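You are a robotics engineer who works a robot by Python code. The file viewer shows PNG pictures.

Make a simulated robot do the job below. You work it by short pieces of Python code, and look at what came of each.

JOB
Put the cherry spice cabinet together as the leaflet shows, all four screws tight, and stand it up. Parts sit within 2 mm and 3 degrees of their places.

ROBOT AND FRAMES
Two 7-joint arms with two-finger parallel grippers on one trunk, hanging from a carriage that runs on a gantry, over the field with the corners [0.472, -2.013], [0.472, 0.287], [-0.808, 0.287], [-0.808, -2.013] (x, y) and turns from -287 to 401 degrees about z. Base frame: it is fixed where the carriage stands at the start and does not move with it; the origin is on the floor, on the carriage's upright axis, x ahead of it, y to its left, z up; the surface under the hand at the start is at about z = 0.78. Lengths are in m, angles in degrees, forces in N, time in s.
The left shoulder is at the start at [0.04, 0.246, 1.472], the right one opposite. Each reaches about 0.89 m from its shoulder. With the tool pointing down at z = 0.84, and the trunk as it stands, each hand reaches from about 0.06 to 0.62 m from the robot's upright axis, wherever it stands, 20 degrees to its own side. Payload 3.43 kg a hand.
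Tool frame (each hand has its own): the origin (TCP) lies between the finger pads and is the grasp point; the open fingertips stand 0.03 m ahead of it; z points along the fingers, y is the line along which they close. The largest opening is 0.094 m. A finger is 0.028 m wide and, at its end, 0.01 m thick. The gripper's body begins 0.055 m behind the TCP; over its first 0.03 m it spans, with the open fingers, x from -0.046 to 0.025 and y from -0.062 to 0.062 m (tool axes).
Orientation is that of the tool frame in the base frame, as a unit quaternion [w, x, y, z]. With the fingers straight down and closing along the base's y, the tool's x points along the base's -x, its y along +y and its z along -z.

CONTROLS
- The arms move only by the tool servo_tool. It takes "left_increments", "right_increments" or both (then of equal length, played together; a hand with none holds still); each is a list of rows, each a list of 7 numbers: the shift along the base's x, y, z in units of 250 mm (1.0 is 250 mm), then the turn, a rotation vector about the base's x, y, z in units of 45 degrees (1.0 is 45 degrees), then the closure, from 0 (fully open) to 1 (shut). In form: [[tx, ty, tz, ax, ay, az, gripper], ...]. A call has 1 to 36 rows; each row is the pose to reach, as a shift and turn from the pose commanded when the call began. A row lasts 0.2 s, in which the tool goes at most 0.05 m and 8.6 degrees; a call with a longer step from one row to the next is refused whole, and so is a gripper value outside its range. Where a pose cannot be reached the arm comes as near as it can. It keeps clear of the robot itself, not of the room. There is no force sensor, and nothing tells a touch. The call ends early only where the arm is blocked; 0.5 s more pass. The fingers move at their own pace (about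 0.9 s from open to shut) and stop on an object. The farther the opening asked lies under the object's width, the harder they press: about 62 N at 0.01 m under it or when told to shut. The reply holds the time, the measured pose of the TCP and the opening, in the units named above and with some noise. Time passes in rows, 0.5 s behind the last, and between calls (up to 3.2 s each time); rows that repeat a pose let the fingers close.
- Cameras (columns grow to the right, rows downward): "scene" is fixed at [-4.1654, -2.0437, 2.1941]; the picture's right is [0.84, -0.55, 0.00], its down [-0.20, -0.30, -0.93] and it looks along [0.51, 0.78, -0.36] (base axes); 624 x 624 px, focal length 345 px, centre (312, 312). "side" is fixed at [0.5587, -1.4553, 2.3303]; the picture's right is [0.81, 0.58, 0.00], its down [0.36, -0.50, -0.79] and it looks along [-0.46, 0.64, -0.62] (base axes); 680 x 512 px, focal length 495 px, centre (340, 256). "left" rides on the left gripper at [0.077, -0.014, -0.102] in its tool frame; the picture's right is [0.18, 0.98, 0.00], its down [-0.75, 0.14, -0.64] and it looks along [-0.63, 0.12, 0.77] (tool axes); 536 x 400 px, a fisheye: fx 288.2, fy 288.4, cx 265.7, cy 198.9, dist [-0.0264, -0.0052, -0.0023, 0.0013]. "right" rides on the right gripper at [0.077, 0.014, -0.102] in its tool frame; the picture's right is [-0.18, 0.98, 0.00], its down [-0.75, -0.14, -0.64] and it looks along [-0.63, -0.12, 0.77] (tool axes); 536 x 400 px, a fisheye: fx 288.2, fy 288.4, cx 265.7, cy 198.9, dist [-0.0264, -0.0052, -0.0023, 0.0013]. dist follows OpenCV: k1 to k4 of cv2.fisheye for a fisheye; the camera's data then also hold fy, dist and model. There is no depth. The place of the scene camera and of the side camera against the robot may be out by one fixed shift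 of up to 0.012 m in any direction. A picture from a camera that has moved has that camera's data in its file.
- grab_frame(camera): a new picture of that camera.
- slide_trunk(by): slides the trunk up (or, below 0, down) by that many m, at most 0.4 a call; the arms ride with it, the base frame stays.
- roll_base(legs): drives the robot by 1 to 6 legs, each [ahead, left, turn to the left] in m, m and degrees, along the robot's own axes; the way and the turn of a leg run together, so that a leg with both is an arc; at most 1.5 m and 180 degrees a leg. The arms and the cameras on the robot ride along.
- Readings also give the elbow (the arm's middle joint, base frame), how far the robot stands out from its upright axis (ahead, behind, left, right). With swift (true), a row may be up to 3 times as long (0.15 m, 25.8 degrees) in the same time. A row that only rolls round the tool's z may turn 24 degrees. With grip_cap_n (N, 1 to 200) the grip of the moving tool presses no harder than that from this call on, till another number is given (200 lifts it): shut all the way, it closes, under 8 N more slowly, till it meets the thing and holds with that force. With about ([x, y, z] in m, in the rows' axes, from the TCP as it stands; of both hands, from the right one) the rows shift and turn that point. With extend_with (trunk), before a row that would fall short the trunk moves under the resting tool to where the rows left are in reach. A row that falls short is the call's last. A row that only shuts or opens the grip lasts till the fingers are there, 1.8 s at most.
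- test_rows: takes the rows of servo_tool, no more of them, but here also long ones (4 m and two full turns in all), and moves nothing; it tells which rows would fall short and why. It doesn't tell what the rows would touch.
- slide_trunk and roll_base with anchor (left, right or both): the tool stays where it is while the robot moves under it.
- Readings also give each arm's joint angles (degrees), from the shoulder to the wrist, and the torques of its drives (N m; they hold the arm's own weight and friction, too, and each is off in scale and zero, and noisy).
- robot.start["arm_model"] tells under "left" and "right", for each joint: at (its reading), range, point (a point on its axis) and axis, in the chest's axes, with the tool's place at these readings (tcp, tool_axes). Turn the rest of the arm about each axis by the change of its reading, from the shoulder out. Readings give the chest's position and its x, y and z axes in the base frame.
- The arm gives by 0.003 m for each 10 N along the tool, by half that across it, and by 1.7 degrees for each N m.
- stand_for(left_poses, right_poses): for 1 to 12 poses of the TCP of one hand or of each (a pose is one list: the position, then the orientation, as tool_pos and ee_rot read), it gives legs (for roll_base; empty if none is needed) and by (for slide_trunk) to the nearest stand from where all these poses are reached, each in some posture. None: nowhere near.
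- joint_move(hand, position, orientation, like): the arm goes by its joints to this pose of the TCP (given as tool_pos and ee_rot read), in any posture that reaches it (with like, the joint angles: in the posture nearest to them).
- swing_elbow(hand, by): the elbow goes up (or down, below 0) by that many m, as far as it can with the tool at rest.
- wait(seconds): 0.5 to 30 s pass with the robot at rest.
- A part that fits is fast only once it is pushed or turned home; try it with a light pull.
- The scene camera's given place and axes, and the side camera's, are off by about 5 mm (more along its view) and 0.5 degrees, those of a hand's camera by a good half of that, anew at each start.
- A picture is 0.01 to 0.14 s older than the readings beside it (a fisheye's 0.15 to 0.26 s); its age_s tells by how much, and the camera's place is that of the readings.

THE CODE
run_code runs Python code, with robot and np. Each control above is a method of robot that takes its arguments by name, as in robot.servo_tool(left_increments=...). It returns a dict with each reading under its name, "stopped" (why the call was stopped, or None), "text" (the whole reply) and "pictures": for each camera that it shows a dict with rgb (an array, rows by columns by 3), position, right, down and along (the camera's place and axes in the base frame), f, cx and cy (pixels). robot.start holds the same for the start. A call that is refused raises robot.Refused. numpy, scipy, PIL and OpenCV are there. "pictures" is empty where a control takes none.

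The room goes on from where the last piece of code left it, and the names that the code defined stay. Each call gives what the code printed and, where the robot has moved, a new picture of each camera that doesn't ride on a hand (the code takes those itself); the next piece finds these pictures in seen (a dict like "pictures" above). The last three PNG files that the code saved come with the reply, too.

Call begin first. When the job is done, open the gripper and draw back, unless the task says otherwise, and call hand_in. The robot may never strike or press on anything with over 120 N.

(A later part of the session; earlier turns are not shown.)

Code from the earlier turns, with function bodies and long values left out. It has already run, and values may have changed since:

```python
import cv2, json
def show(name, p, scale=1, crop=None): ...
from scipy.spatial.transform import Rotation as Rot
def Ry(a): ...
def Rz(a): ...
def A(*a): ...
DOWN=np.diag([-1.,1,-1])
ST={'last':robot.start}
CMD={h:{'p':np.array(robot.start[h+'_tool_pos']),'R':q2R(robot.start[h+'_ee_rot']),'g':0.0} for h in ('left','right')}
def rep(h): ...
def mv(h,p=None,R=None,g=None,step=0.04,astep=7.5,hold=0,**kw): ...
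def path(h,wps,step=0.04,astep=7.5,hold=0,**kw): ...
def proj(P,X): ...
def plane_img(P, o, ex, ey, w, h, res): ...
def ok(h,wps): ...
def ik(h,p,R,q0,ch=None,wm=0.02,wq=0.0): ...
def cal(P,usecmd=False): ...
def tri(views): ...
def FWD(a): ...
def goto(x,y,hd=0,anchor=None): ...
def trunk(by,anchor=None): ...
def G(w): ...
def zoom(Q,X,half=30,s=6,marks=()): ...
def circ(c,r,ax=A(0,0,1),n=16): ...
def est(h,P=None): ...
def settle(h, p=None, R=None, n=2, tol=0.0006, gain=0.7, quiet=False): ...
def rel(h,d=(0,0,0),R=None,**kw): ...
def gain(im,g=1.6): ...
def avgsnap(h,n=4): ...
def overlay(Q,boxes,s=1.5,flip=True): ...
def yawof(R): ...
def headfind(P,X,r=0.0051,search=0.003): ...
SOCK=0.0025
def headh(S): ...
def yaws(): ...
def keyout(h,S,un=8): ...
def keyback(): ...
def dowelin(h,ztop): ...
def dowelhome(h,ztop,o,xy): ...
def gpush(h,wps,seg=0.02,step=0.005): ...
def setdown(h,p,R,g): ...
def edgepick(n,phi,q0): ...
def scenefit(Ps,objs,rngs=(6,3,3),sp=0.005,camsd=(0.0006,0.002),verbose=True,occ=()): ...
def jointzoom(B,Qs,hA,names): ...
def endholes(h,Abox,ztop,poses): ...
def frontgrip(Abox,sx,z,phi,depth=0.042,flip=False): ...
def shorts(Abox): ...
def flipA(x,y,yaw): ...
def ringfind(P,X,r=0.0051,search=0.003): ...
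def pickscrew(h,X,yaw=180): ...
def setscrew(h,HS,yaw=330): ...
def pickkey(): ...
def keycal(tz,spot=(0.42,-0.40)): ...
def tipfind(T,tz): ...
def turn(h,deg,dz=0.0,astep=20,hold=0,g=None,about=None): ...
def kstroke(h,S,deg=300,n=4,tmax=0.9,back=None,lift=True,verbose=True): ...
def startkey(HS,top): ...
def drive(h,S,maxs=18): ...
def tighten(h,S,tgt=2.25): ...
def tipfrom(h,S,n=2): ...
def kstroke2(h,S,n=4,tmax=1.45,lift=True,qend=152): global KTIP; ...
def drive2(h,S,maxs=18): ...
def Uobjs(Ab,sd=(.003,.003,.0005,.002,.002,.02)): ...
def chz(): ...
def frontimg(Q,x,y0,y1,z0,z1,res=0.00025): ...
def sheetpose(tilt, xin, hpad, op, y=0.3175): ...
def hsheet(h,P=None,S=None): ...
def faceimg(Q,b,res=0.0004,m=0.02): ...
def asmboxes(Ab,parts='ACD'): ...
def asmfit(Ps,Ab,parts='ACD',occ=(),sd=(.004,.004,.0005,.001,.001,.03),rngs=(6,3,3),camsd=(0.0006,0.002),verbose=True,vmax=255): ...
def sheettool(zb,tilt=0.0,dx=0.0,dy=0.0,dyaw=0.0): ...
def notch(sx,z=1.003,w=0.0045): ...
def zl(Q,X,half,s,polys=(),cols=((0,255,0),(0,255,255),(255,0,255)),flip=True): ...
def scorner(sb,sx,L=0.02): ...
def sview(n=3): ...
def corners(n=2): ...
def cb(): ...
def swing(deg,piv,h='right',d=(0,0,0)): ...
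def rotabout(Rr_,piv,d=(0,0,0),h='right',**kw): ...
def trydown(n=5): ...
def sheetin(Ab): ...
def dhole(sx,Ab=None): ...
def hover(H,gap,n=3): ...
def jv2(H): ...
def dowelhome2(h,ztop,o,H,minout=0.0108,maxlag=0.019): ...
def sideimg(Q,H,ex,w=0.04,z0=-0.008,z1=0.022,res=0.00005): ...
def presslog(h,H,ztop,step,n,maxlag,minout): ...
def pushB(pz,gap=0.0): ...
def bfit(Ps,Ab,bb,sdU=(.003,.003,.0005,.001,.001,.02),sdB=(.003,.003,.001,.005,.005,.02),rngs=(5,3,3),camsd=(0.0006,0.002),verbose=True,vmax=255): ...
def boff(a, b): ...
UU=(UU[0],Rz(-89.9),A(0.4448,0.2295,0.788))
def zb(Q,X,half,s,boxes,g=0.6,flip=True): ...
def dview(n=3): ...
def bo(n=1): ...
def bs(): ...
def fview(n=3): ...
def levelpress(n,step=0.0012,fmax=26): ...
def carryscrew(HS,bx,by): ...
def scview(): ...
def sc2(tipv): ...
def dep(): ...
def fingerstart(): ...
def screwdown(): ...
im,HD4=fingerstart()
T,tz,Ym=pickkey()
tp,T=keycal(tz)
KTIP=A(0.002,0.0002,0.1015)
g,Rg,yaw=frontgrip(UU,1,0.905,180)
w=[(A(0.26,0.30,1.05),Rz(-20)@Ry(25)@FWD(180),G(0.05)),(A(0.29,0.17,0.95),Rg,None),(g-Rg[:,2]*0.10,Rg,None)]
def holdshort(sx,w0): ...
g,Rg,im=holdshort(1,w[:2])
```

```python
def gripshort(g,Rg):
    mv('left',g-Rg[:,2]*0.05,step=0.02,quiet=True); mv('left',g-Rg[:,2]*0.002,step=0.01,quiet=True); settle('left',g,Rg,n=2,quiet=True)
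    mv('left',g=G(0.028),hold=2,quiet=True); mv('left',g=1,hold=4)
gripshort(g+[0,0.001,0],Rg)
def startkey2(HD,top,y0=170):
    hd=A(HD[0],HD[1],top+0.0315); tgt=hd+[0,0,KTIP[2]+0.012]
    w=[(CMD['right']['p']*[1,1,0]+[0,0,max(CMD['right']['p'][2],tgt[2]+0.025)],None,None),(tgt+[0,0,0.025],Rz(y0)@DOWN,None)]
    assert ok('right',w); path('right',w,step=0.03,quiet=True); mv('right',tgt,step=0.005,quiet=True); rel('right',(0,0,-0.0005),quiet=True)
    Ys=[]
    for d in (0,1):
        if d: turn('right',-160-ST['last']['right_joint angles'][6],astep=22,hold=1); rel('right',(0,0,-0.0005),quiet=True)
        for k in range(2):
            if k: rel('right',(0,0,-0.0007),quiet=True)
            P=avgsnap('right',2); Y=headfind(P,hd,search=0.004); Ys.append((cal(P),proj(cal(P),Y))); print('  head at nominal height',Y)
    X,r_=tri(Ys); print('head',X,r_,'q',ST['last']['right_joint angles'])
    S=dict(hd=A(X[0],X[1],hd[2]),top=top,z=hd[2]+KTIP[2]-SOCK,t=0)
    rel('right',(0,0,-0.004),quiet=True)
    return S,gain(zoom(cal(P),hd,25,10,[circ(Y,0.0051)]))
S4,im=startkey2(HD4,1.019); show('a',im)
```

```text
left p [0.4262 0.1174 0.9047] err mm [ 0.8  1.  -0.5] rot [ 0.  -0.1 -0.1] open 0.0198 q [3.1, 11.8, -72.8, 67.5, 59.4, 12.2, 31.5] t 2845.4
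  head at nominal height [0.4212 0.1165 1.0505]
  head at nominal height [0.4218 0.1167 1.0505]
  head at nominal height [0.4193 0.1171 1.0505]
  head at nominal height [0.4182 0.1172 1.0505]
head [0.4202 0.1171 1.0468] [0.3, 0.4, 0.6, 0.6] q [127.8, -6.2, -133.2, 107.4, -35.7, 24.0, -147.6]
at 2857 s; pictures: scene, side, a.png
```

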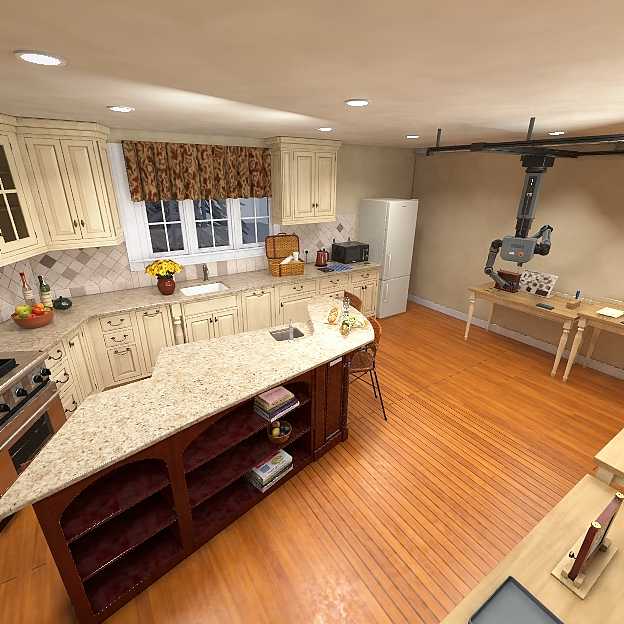

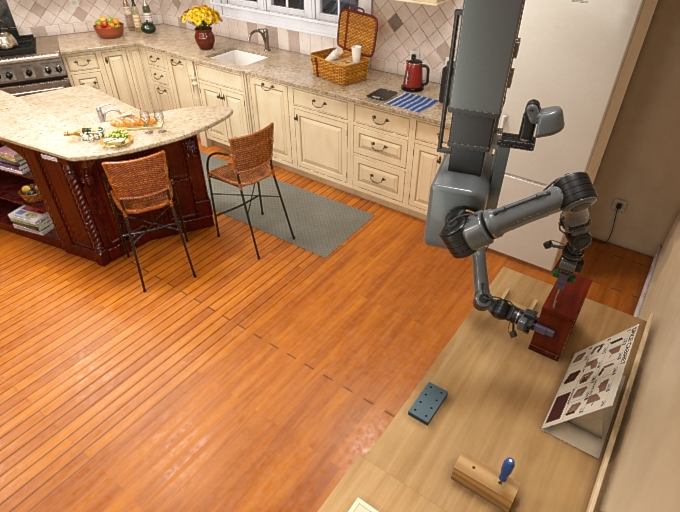

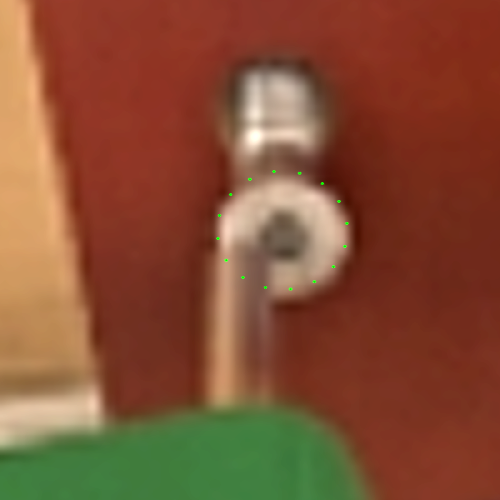

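```python
KTIP=A(0.003,0.0002,0.1015)
kstroke2('right',S4,lift=False,n=6,tmax=0.9)
P=avgsnap('right',2); im1=gain(zoom(cal(P),S4['hd'],22,10,[]))
kstroke2('right',S4,n=4,tmax=0.9)
P=avgsnap('right',2); show('a',np.hstack([im1,gain(zoom(cal(P),S4['hd'],22,10,[]))])); print(headh(S4),KTIP)
```

```text
seat -1.0 aim 0.3 | 31.0 t0.15 | 30.4 t0.18 | 30.2 t0.19 | 29.6 t0.20 | 29.4 t0.22 | 28.5 t0.26 q7 137.4 ok True tip [1.7 0.3]
seat 0.4 aim 0.8 | 27.7 t0.25 | 27.6 t0.26 | 27.1 t0.27 | 26.5 t0.24 q7 138.8 ok True tip [1.8 0.3]
0.026460930679108374 [0.0021 0.0003 0.1015]
at 2897 s; pictures: scene, side, a.png
```

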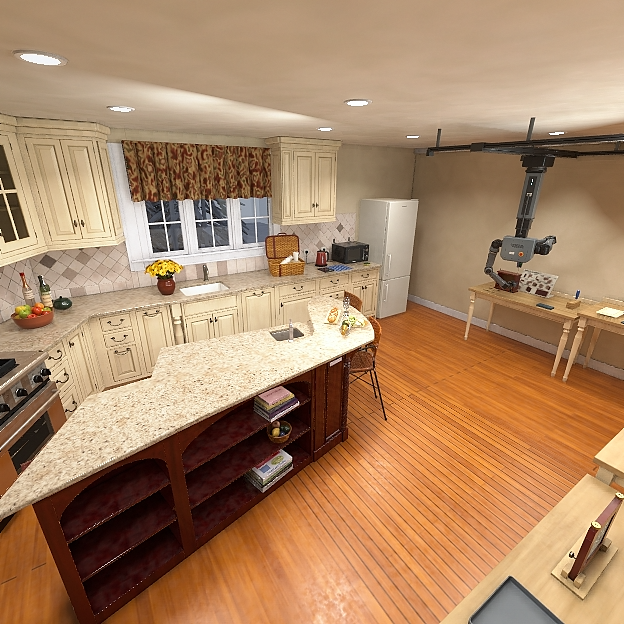

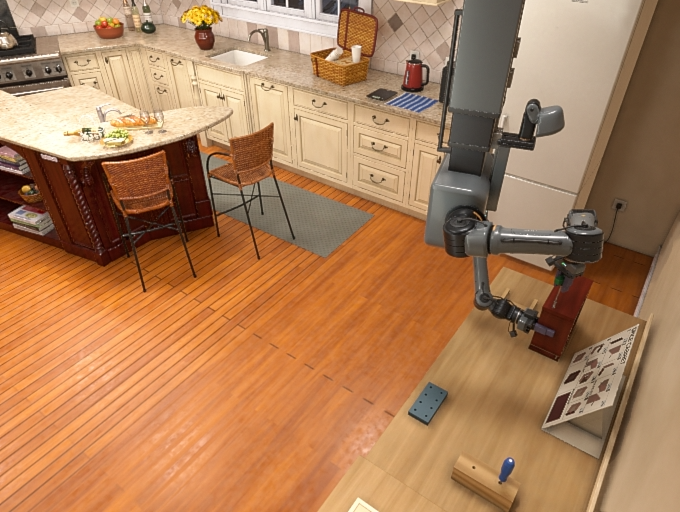

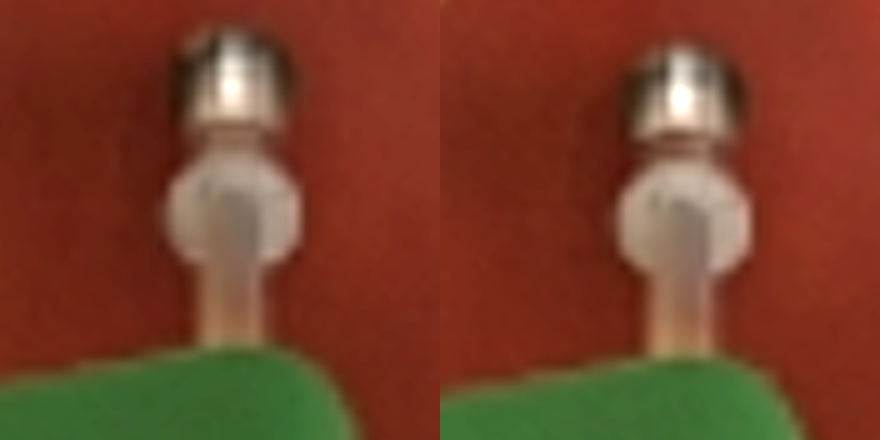

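```python
print(drive2('right',S4,6), headh(S4))
```

```text
seat -0.5 aim 0.4 | 26.3 t0.25 | 25.6 t0.33 | 24.4 t0.37 | 24.2 t0.39 q7 138.1 ok True tip [1.8 0.3]
seat -0.1 aim 0.4 | 24.3 t0.35 | 22.5 t0.41 | 22.3 t0.43 | 21.9 t0.45 q7 137.2 ok True tip [1.8 0.3]
seat -0.3 aim 0.7 | 21.4 t0.50 | 20.3 t0.45 | 20.1 t0.47 | 18.2 t0.55 q7 136.0 ok True tip [1.7 0.2]
seat 0.6 aim 0.7 | 19.0 t0.62 | 19.1 t0.43 | 17.6 t0.57 | 16.5 t0.61 q7 138.3 ok True tip [1.7 0.3]
seat 0.3 aim 0.7 | 16.8 t0.57 | 16.1 t0.67 | 14.9 t0.71 | 15.0 t0.69 q7 136.1 ok True tip [1.9 0.3]
seat -0.2 aim 0.1 | 14.5 t0.76 | 13.5 t0.59 | 13.8 t0.59 | 12.0 t0.74 q7 139.0 ok True tip [1.7 0.3]
False 0.012001280126165081
at 3024 s; pictures: scene, side
```

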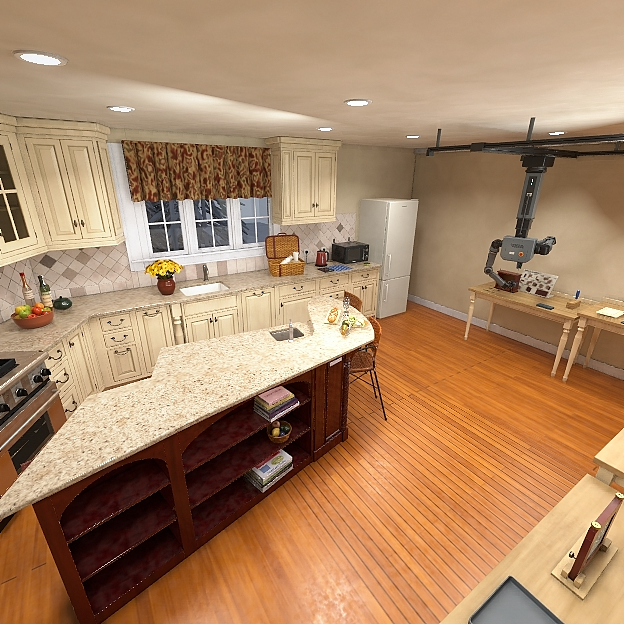

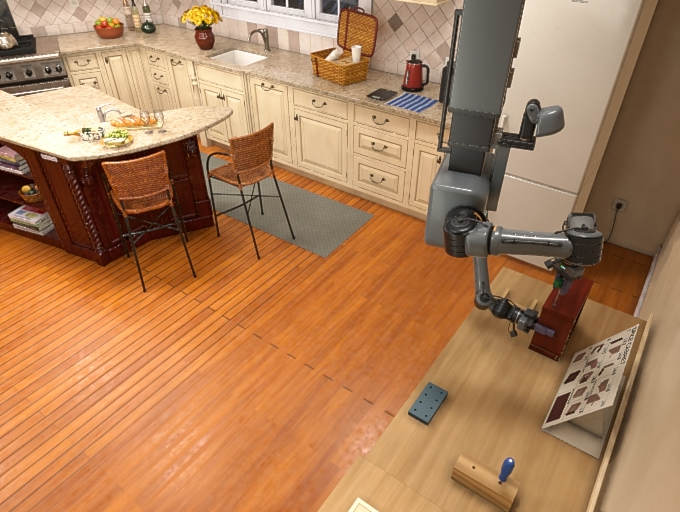

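```python
print(drive2('right',S4,7), headh(S4))
```

```text
seat -0.4 aim 0.3 | 13.0 t0.74 | 12.2 t0.83 | 10.6 t0.83 | 10.3 t0.85 q7 136.2 ok True tip [1.6 0.2]
seat 0.1 aim 1.0 | 9.3 t0.76 | 7.9 t0.83 | 8.6 t0.89 | 7.8 t0.91 q7 138.3 ok True tip [2.  0.2]
seat 3.0 aim 1.1 | 8.5 t0.10 | 8.3 t0.86 | 7.7 t0.92 | 6.9 t0.96 q7 139.2 ok True tip [2.  0.2]
seat -0.1 aim 0.2 | 6.7 t0.99 | 6.6 t0.98 | 6.1 t0.97 | 5.8 t0.97 | 6.3 t0.80 | 5.5 t0.99 | 6.2 t1.00 | 6.0 t0.95 | 5.2 t0.93 | 5.6 t1.02 | 5.4 t1.05 | 5.3 t0.83 | 4.7 t1.05 | 3.9 t1.03 | 4.6 t0.95 q7 136.6 ok True tip [2.4 0.3]
seat -0.7 aim 0.3 | 4.1 t0.97 | 3.4 t0.95 | 4.5 t0.83 | 3.8 t0.97 | 3.5 t1.07 | 3.4 t1.06 | 3.6 t0.97 | 3.8 t1.02 | 2.7 t1.10 | 2.9 t1.08 | 2.3 t0.98 | 3.9 t1.13 | 1.3 t1.14 | 2.0 t1.02 | 2.6 t1.12 q7 138.0 ok True tip [2.4 0.3]
seat -0.3 aim 0.5 | 2.5 t1.14 | 2.4 t1.12 | 1.6 t1.15 | 1.2 t1.06 | 1.4 t1.11 | 0.8 t1.14 | 1.6 t0.76 | 1.1 t1.15 | 0.8 t1.17 | 0.5 t1.17 | 0.5 t1.17 | 0.1 t0.82 | -0.0 t1.14 | 0.6 t1.08 | 0.4 t0.87 q7 138.8 ok True tip [2.2 0.5]
seat -0.0 aim 0.5 | 0.3 t1.20 | 0.3 t1.55 q7 -116.3 ok False tip [2.2 0.3]
True 0.00028648323777602513
at 3182 s; pictures: scene, side
```

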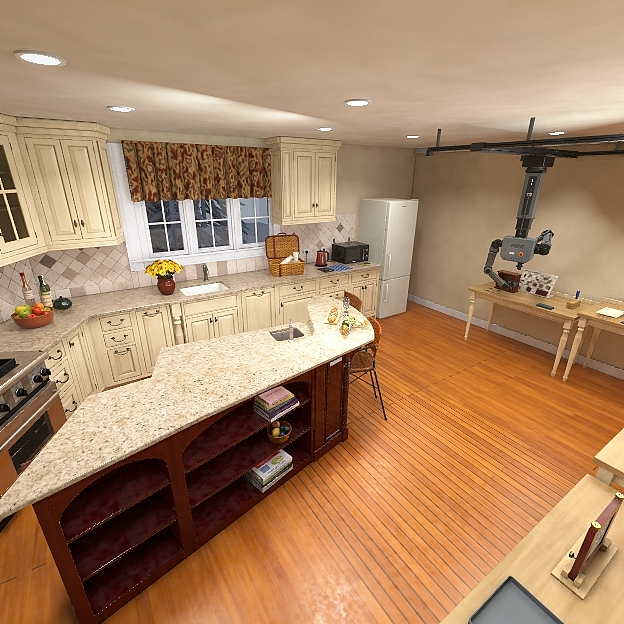

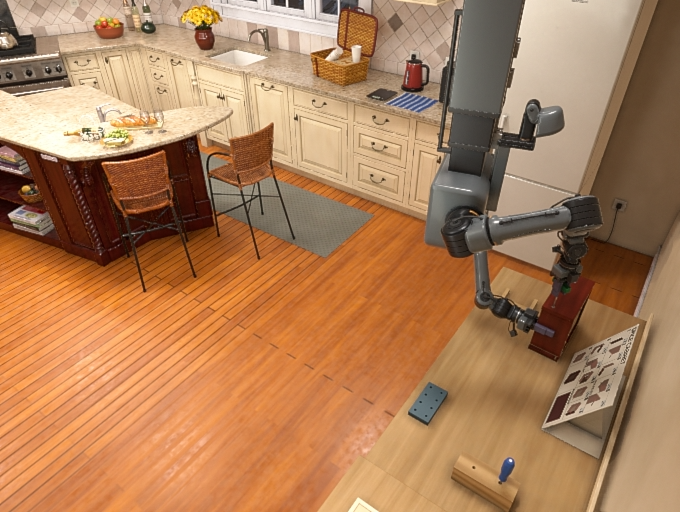

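```python
r=tighten('right',S4); print(r)
if r:
    keyout('right',S4)
    P=avgsnap('right',2); show('a',gain(zoom(cal(P),A(S4['hd'][0],S4['hd'][1],1.019),22,10,[])))
```

```text
tighten [1.94, 2.09, 1.87, 2.19, 2.38] open 0.0262 head -0.05558885243783784
True
t7 0.16999999999999998
at 3192 s; pictures: scene, side, a.png
```

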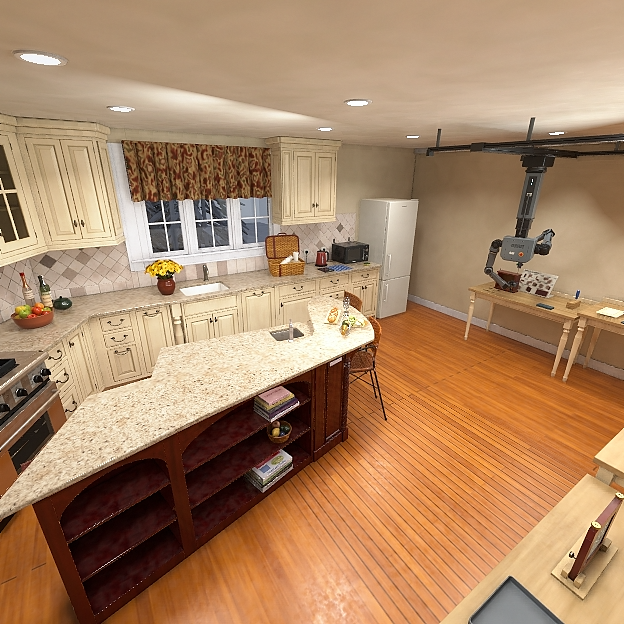

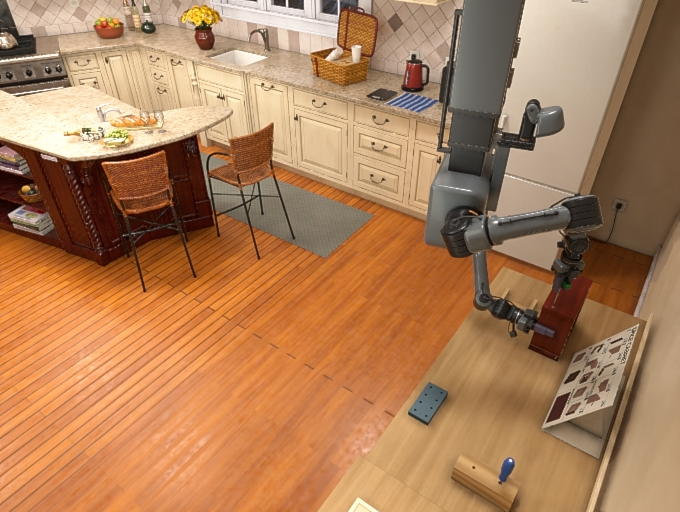

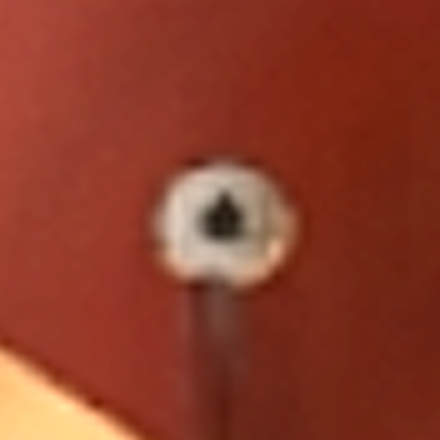

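```python
rel('right',(0,0,0.05),step=0.015,quiet=True); turn('right',60,astep=15)
eL,ReL=est('left'); print(eL,np.degrees(np.arctan2(ReL[1,2],ReL[0,2])))
mv('left',g=G(0.05),hold=3,quiet=True); rel('left',(-0.05,0,0),step=0.01,quiet=True); rel('left',(-0.06,0,0.04),step=0.02,quiet=True)
goto(0.033,0.215,15.0)
UU=(UU[0],UU[1],A(0.4448,0.2312,0.788))
def holdshort(sx,w0,z=0.905):
    g,Rg,yaw=frontgrip(UU,sx,z,180)
    w=w0+[(g-Rg[:,2]*0.10,Rg,G(0.05))]; assert ok('left',w+[(g,Rg,None)]); path('left',w,step=0.03,hold=1,quiet=True); rel('left',(0.001,0,0),quiet=True)
    P=avgsnap('left',2); Q=cal(P)
    X=g-Rg[:,2]*0.042; im=plane_img(Q,X+[0,0.02,0.02],A(0,-1,0),A(0,0,-1),0.04,0.05,0.0001); im=np.clip(255*(im/255.)**0.6,0,255).astype(np.uint8).copy()
    for c in (120,280): cv2.line(im,(c,0),(c,60),(0,255,0),1); cv2.line(im,(c,440),(c,500),(0,255,0),1)
    return g,Rg,np.hstack([im,cv2.resize(overlay(Q,list(asmboxes(UU,'ACDB').values()),1.25),(670,500))])
g,Rg,im=holdshort(-1,[],0.92); show('a',im); print(g)
```

```text
[0.4259 0.1171 0.9041] 0.18881716314467198
base [ 0.0358  0.2148 15.3   ] chest [0.0346, 0.214, 1.4349] [('left', array([0.3172, 0.3411, 0.9446])), ('right', array([0.4208, 0.3361, 1.189 ]))]
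[0.4266 0.3462 0.92  ]
at 3203 s; pictures: scene, side, a.png
```

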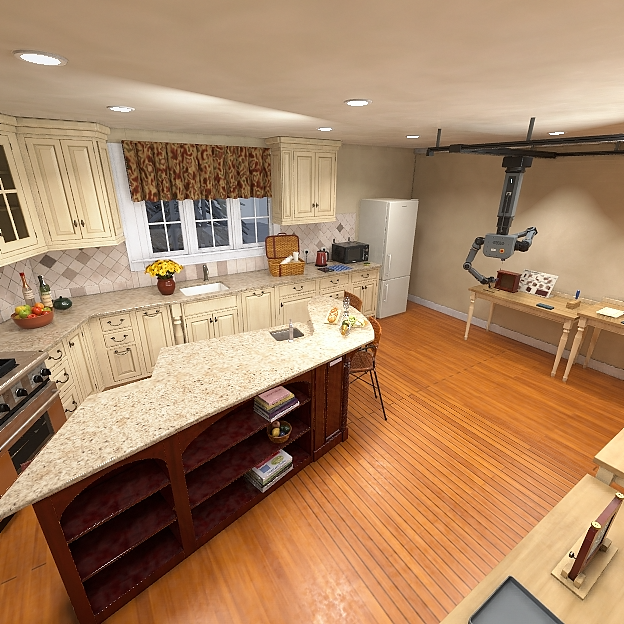

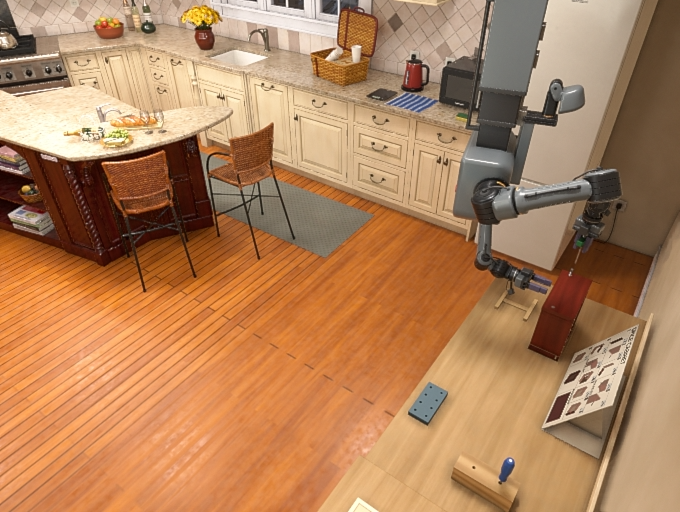

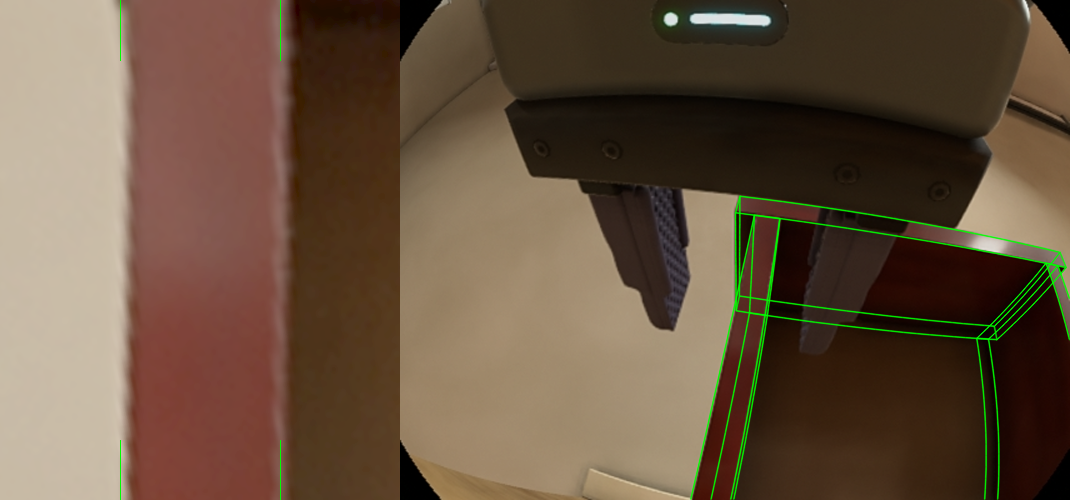

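```python
gripshort(g+[0,-0.0006,0],Rg)
S3,im=startkey2(A(0.4195,0.3455,0),1.019); KTIP=A(0.0026,0.0003,0.1015)
kstroke2('right',S3,lift=False,n=6,tmax=0.9)
P=avgsnap('right',2); im1=gain(zoom(cal(P),S3['hd'],25,10,[]))
kstroke2('right',S3,n=4,tmax=0.9)
P=avgsnap('right',2); show('a',np.hstack([im,im1,gain(zoom(cal(P),S3['hd'],25,10,[]))])); print(headh(S3),KTIP)
```

```text
left p [0.4264 0.3456 0.9197] err mm [ 0.2 -0.5 -1.4] rot [ 0.  -0.3  0.2] open 0.0196 q [3.2, 14.3, -73.3, 72.4, 59.9, 10.0, 29.8] t 3210.0
  head at nominal height [0.4195 0.3467 1.0505]
  head at nominal height [0.4182 0.3463 1.0505]
  head at nominal height [0.4164 0.3474 1.0505]
  head at nominal height [0.4161 0.3478 1.0505]
head [0.4175 0.3472 1.0469] [0.7, 1.0, 0.2, 0.5] q [126.2, -6.1, -131.8, 106.1, -37.5, 23.6, -147.1]
seat -1.1 aim 0.2 | 30.8 t0.19 | 29.6 t0.20 | 29.8 t0.21 | 28.3 t0.22 | 29.7 t0.17 | 28.7 t0.24 q7 137.2 ok True tip [2.  0.3]
seat -0.6 aim 1.2 | 28.1 t0.25 | 27.0 t0.29 | 27.5 t0.32 | 25.9 t0.29 q7 139.2 ok True tip [2.  0.3]
0.025887381179671376 [0.0022 0.0003 0.1015]
at 3261 s; pictures: scene, side, a.png
```

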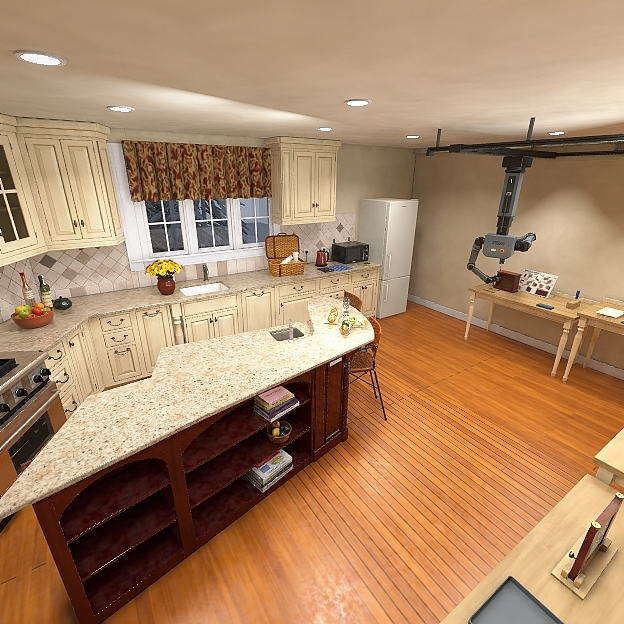

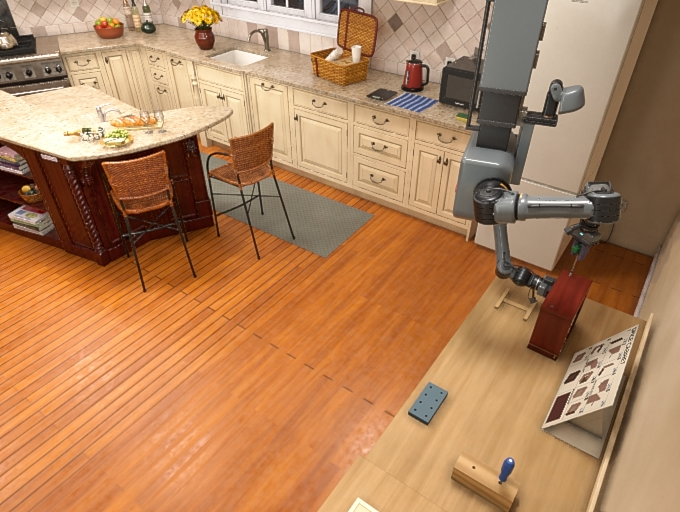

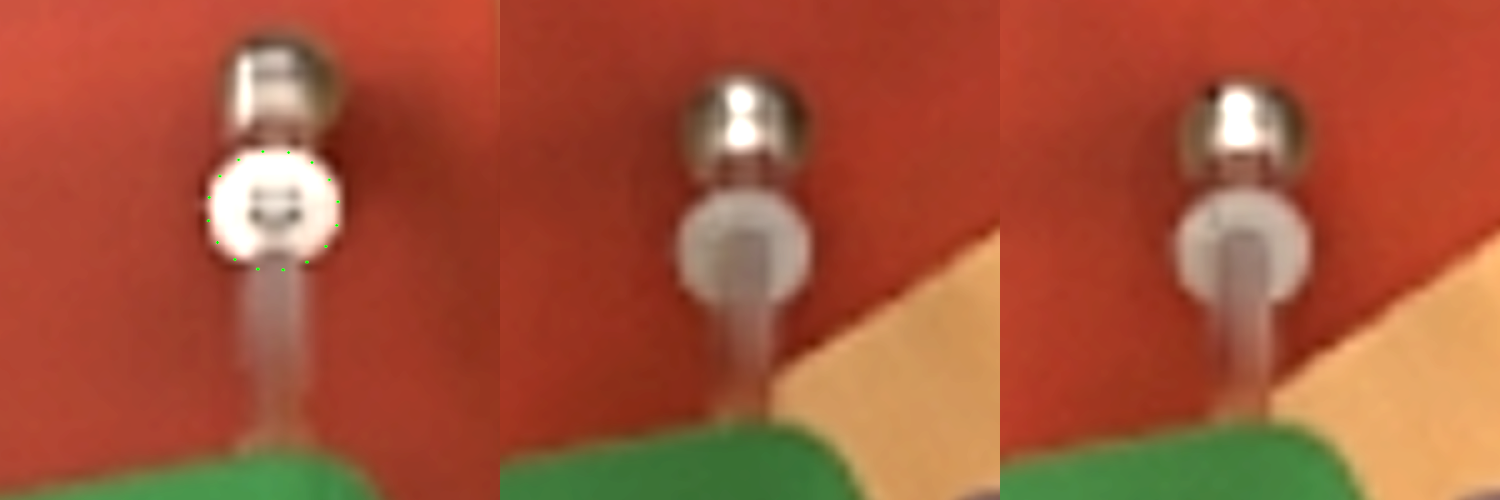

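```python
print(drive2('right',S3,7), headh(S3))
```

```text
seat 0.6 aim 0.5 | 25.8 t0.33 | 25.5 t0.36 | 25.8 t0.38 | 24.0 t0.42 q7 136.1 ok True tip [2.  0.3]
seat 2.9 aim 0.5 | 26.9 t0.06 | 27.1 t0.03 | 26.3 t0.09 | 24.2 t0.38 q7 138.9 ok False tip [2.  0.4]
seat 1.2 aim 0.9 | 23.4 t0.39 | 22.5 t0.34 | 22.0 t0.44 | 21.8 t0.48 q7 136.8 ok True tip [2.  0.2]
seat -0.4 aim 0.5 | 20.9 t0.41 | 20.5 t0.47 | 19.6 t0.49 | 20.2 t0.46 q7 139.3 ok True tip [1.9 0.2]
seat -1.2 aim 0.8 | 19.1 t0.56 | 18.1 t0.60 | 17.6 t0.56 | 17.4 t0.68 q7 137.6 ok True tip [2.  0.1]
seat -0.2 aim 0.2 | 17.0 t0.57 | 16.2 t0.66 | 15.9 t0.65 | 15.7 t0.73 q7 138.6 ok True tip [2.1 0.1]
seat -0.3 aim 1.0 | 14.7 t0.74 | 14.4 t0.69 | 12.3 t0.74 | 12.6 t0.76 q7 137.5 ok True tip [2.1 0.1]
False 0.012603619286573942
at 3408 s; pictures: scene, side
```

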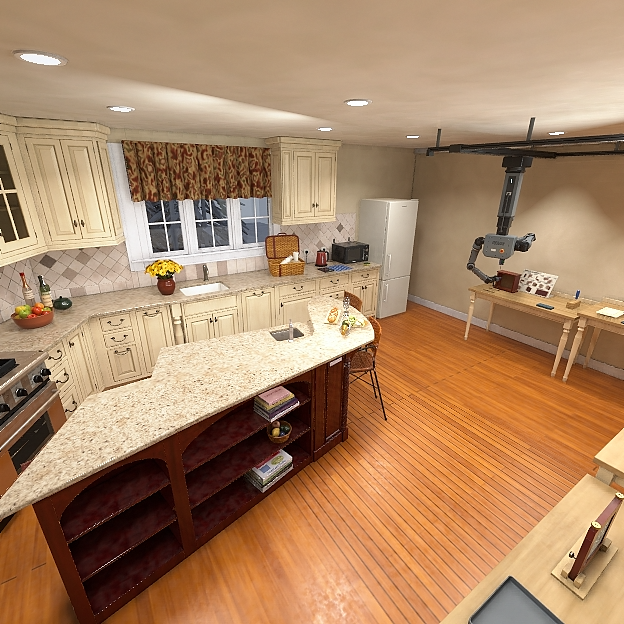

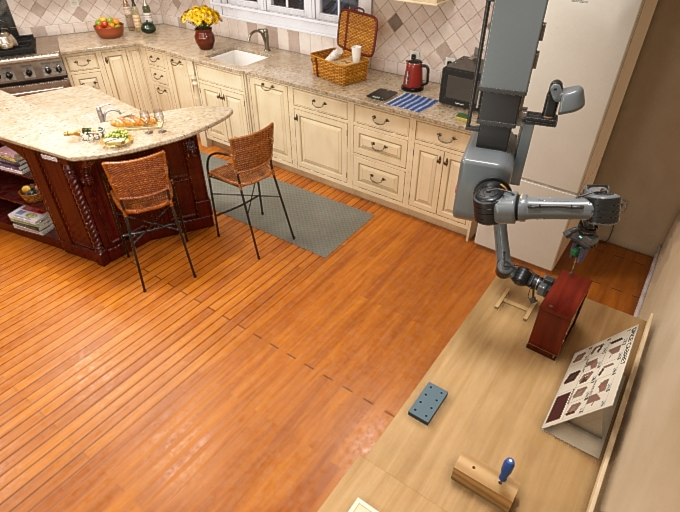

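```python
print(drive2('right',S3,8), headh(S3))
```

```text
seat 0.8 aim 0.4 | 12.4 t0.78 | 11.6 t0.74 | 11.6 t0.77 | 10.1 t0.75 q7 138.7 ok True tip [2.1 0. ]
seat 0.2 aim 0.2 | 10.2 t0.83 | 8.8 t0.90 | 9.0 t0.90 | 8.9 t0.83 q7 136.4 ok True tip [2.3 0.1]
seat -0.2 aim 0.3 | 7.3 t0.95 | 7.0 t0.97 | 5.8 t0.99 | 6.5 t0.97 q7 138.6 ok True tip [2.4 0.1]
seat -0.0 aim 0.5 | 6.2 t0.94 | 5.6 t0.83 | 5.8 t0.91 | 5.3 t0.97 | 5.3 t1.00 | 5.5 t1.00 | 4.7 t1.03 | 6.0 t1.04 | 4.6 t1.04 | 5.1 t0.99 | 3.6 t1.00 | 4.7 t1.04 | 4.4 t0.99 | 4.9 t1.05 | 4.3 t1.08 q7 137.4 ok True tip [2.7 0.2]
seat 3.1 aim 0.5 | 7.0 t0.07 | 7.5 t0.06 | 6.9 t0.07 | 7.1 t0.08 | 6.8 t0.05 | 7.2 t0.05 | 6.6 t0.03 | 6.8 t-0.02 | 6.8 t0.07 | 6.6 t0.03 | 7.6 t0.10 | 7.1 t0.04 | 6.6 t0.02 | 4.7 t-0.79 | 3.7 t0.94 q7 137.9 ok True tip [2.8 0.4]
seat 0.4 aim 0.5 | 4.1 t1.06 | 4.1 t1.05 | 3.8 t0.91 | 3.9 t1.02 | 3.3 t1.05 | 3.2 t1.03 | 3.1 t1.04 | 2.7 t1.10 | 2.5 t1.12 | 2.6 t1.08 | 1.9 t1.15 | 2.4 t1.11 | 2.1 t1.19 | 2.1 t1.12 | 1.2 t1.13 q7 137.5 ok True tip [2.5 0.2]
seat -0.9 aim 1.1 | 1.6 t1.12 | 0.8 t1.15 | 1.5 t1.14 | 1.0 t1.07 | 1.7 t1.15 | 1.1 t1.07 | 1.2 t1.18 | 0.9 t1.22 | 0.5 t1.24 | -0.2 t1.23 | -0.2 t1.23 | -0.2 t1.09 | -0.6 t1.15 | -0.1 t1.98 q7 120.6 ok True tip [ 2.7 -0.2]
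True -0.00011685461766397509
at 3568 s; pictures: scene, side
```

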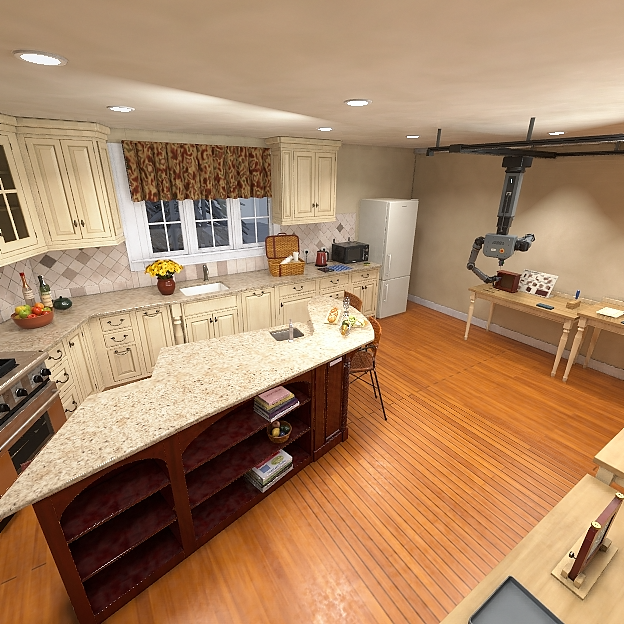

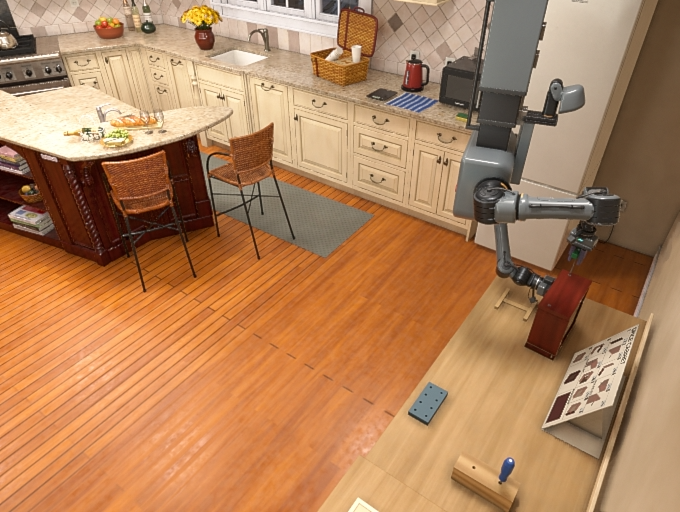

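```python
r=tighten('right',S3); print(r)
if r:
    keyout('right',S3)
    P=avgsnap('right',2); show('a',gain(zoom(cal(P),A(S3['hd'][0],S3['hd'][1],1.019),22,10,[]))); rep('left')
```

```text
tighten [2.16, 2.29] open 0.0255 head 0.168990735839758
True
t7 -0.035
left p [0.4256 0.3451 0.92  ] err mm [-0.6 -1.  -1.1] rot [ 0.  -0.4 -0.6] open 0.0196 q [3.4, 14.9, -73.7, 72.8, 59.5, 10.0, 30.0] t 3573.9
at 3574 s; pictures: scene, side, a.png
```

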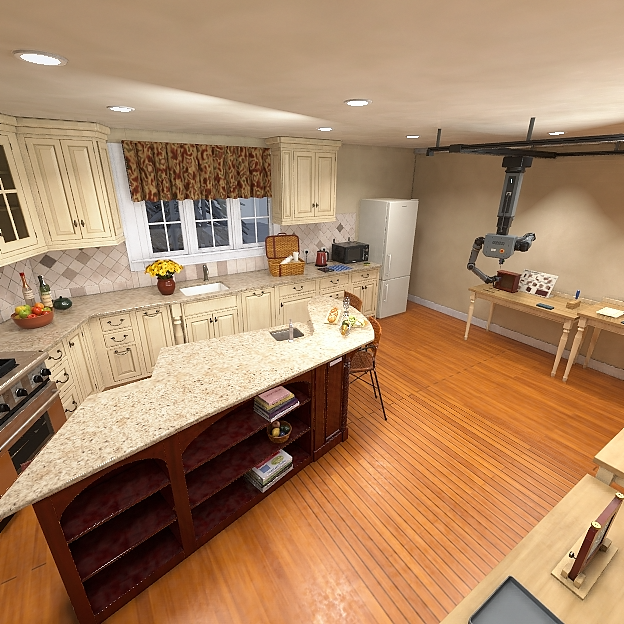

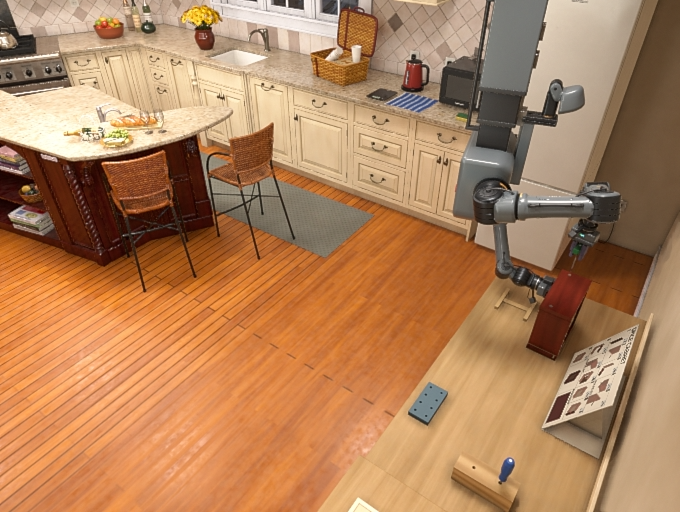

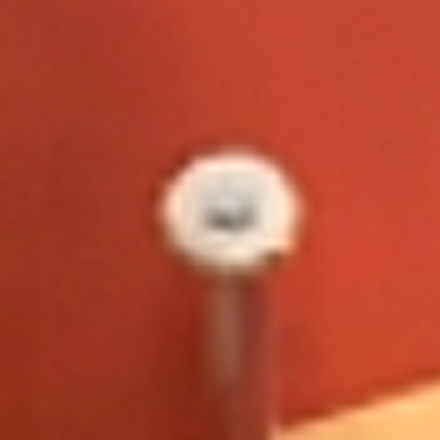

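```python
rel('right',(0,0,0.05),step=0.015,quiet=True); turn('right',-60,astep=15)
mv('left',g=G(0.05),hold=3,quiet=True); rel('left',(-0.05,0,0),step=0.01,quiet=True); rel('left',(-0.06,0,0.05),step=0.02,quiet=True)
print(yawof(CMD['right']['R']),ST['last']['right_joint angles'])
goto(-0.12,0.20,15.0); goto(-0.12,0.20,0.0); goto(-0.12,-0.10,0.0)
print(yawof(CMD['right']['R']))
```

```text
140.19599999999983 [116.0, 2.1, -114.4, 104.0, -61.4, 19.9, 66.3]
base [-0.1137  0.1988 15.    ] chest [-0.1182, 0.1994, 1.4338] [('left', array([0.1635, 0.3325, 0.9696])), ('right', array([0.2623, 0.336 , 1.1899]))]
base [-0.1236  0.2002  0.6   ] chest [-0.1221, 0.203, 1.4354] [('left', array([0.1821, 0.26  , 0.969 ])), ('right', array([0.2777, 0.2385, 1.1915]))]
base [-0.1169 -0.11    0.7   ] chest [-0.1191, -0.1076, 1.4335] [('left', array([ 0.1868, -0.0497,  0.9705])), ('right', array([ 0.2816, -0.0709,  1.1916]))]
125.58835285490905
at 3587 s; pictures: scene, side
```

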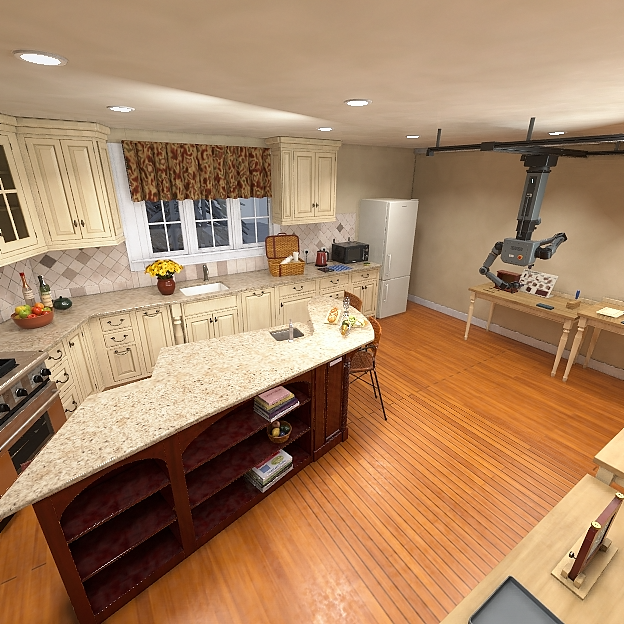

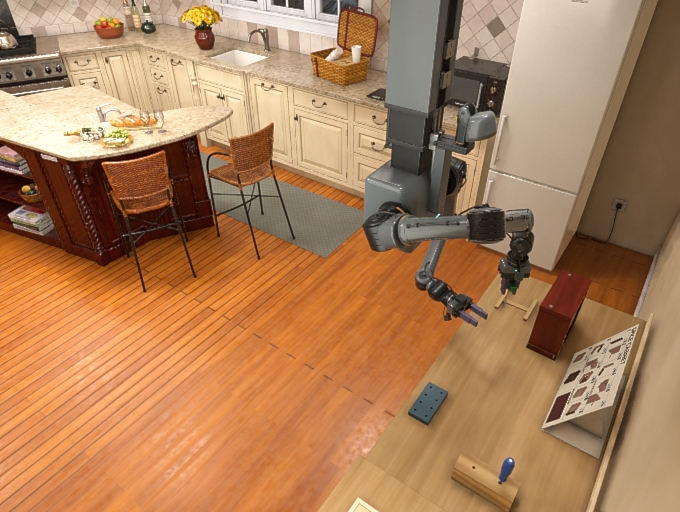

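```python
KTIP=A(0.0018,0.0002,0.1015)
keyback()
P=avgsnap('right',2); show('a',cv2.resize(P['rgb'],None,fx=1.6,fy=1.6))
```

```text
rack aim [4.  0.8 0. ] 0.8549270033836365
rack aim [-0.  -0.1  0. ] 0.8723481297492981
(array([ 0.4219, -0.5523,  0.8892]), np.float64(-0.0016229011848137853))
at 3609 s; pictures: scene, side, a.png
```

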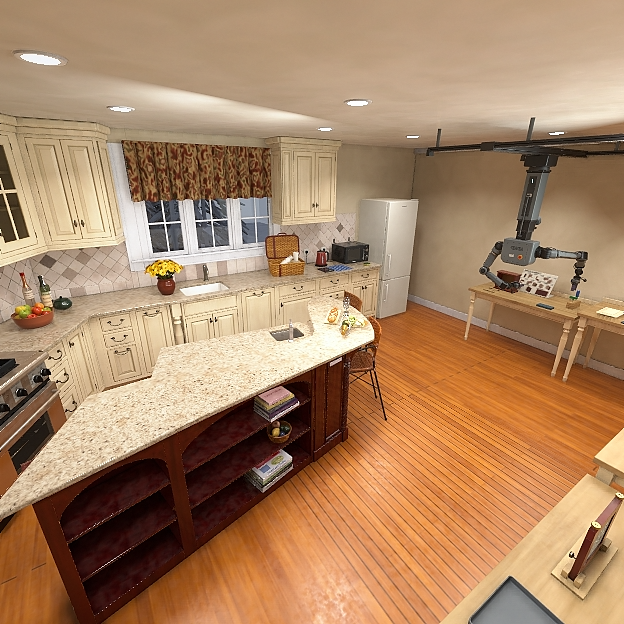

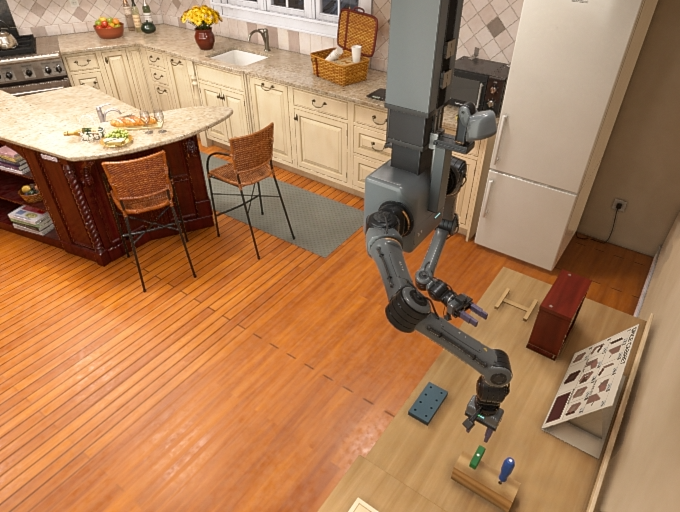

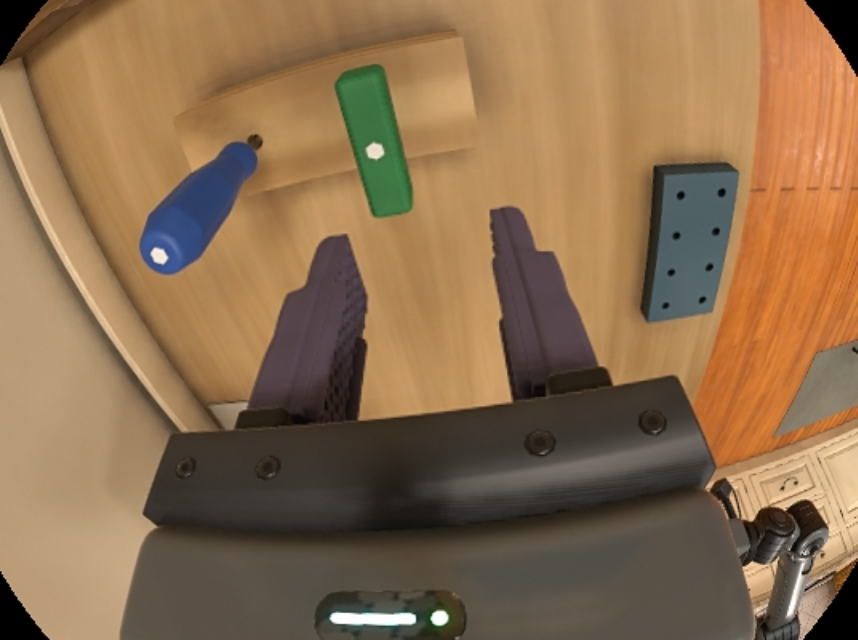

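```python
mv('right',(0.33,-0.50,1.10),quiet=True)
def arc(Ab,g,Rg,angs):
    ax=Ab[1][:,1]; piv=Ab[2]+Ab[1]@A(0.135,0,-0.008); out=[]
    for a in angs:
        Rr_=Rot.from_rotvec(ax*np.radians(a)).as_matrix(); out.append((piv+Rr_@(g-piv),Rr_@Rg))
    return out
g,Rg,yaw=frontgrip(UU,-1,0.915,180)
for bx,by,cz in ((-0.12,0.05,1.43),(-0.15,0.05,1.40),(-0.15,0.0,1.40),(-0.12,0.0,1.40),(-0.18,0.03,1.38)):
    chh=(A(bx,by,cz),np.eye(3)); q=[3,14,-73,72,60,10,30]; row=[]
    for p,R in [(g-Rg[:,2]*0.1,Rg)]+arc(UU,g,Rg,(0,30,60,90)):
        q,e,m=ik('left',p,R,q,chh); row.append((np.round(q).astype(int).tolist(),round(e,3)))
    print(bx,by,cz,row)
print(arc(UU,g,Rg,(45,90)))
```

```text
-0.12 0.05 1.43 [([-14, 26, -31, 81, 39, 20, 32], np.float64(0.0)), ([1, 22, -34, 67, 35, 18, 35], np.float64(0.0)), ([-1, 22, -39, 93, 39, -1, -10], np.float64(0.0)), ([5, 7, -50, 91, 49, -6, -53], np.float64(0.0)), ([15, -13, -61, 58, 61, 0, -75], np.float64(0.0))]
-0.15 0.05 1.4 [([-12, 28, -32, 85, 38, 14, 32], np.float64(0.0)), ([4, 24, -35, 71, 34, 12, 35], np.float64(0.0)), ([4, 23, -39, 94, 38, -6, -9], np.float64(0.0)), ([11, 8, -50, 91, 49, -11, -53], np.float64(0.0)), ([21, -12, -64, 59, 61, -7, -74], np.float64(0.0))]
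-0.15 0.0 1.4 [([-13, 32, -30, 84, 37, 16, 37], np.float64(0.0)), ([4, 28, -32, 69, 32, 15, 39], np.float64(0.0)), ([2, 28, -36, 95, 35, -5, -4], np.float64(0.0)), ([8, 14, -46, 96, 45, -12, -50], np.float64(0.0)), ([17, -5, -59, 71, 57, -7, -78], np.float64(0.0))]
-0.12 0.0 1.4 [([-17, 34, -29, 87, 39, 16, 37], np.float64(0.0)), ([-1, 29, -31, 74, 33, 15, 38], np.float64(0.0)), ([-3, 29, -35, 99, 37, -5, -6], np.float64(0.0)), ([3, 14, -45, 101, 45, -10, -54], np.float64(0.0)), ([11, -4, -58, 76, 57, -4, -83], np.float64(0.0))]
-0.18 0.03 1.38 [([-9, 31, -31, 86, 36, 11, 34], np.float64(0.0)), ([8, 27, -35, 70, 32, 10, 38], np.float64(0.0)), ([8, 25, -39, 93, 36, -9, -6], np.float64(0.0)), ([15, 11, -50, 91, 47, -16, -50], np.float64(0.0)), ([26, -8, -65, 62, 60, -13, -72], np.float64(0.0))]
[(array([0.4269, 0.1775, 1.0522]), array([[-0.0012, -0.0012,  1.    ],
       [ 0.7071,  0.7071,  0.0017],
       [-0.7071,  0.7071, -0.    ]])), (array([ 0.4273, -0.0388,  1.03  ]), array([[-0.0017,  0.    ,  1.    ],
       [ 1.    , -0.    ,  0.0017],
       [ 0.    ,  1.    ,  0.    ]]))]
at 3610 s; pictures: scene, side
```

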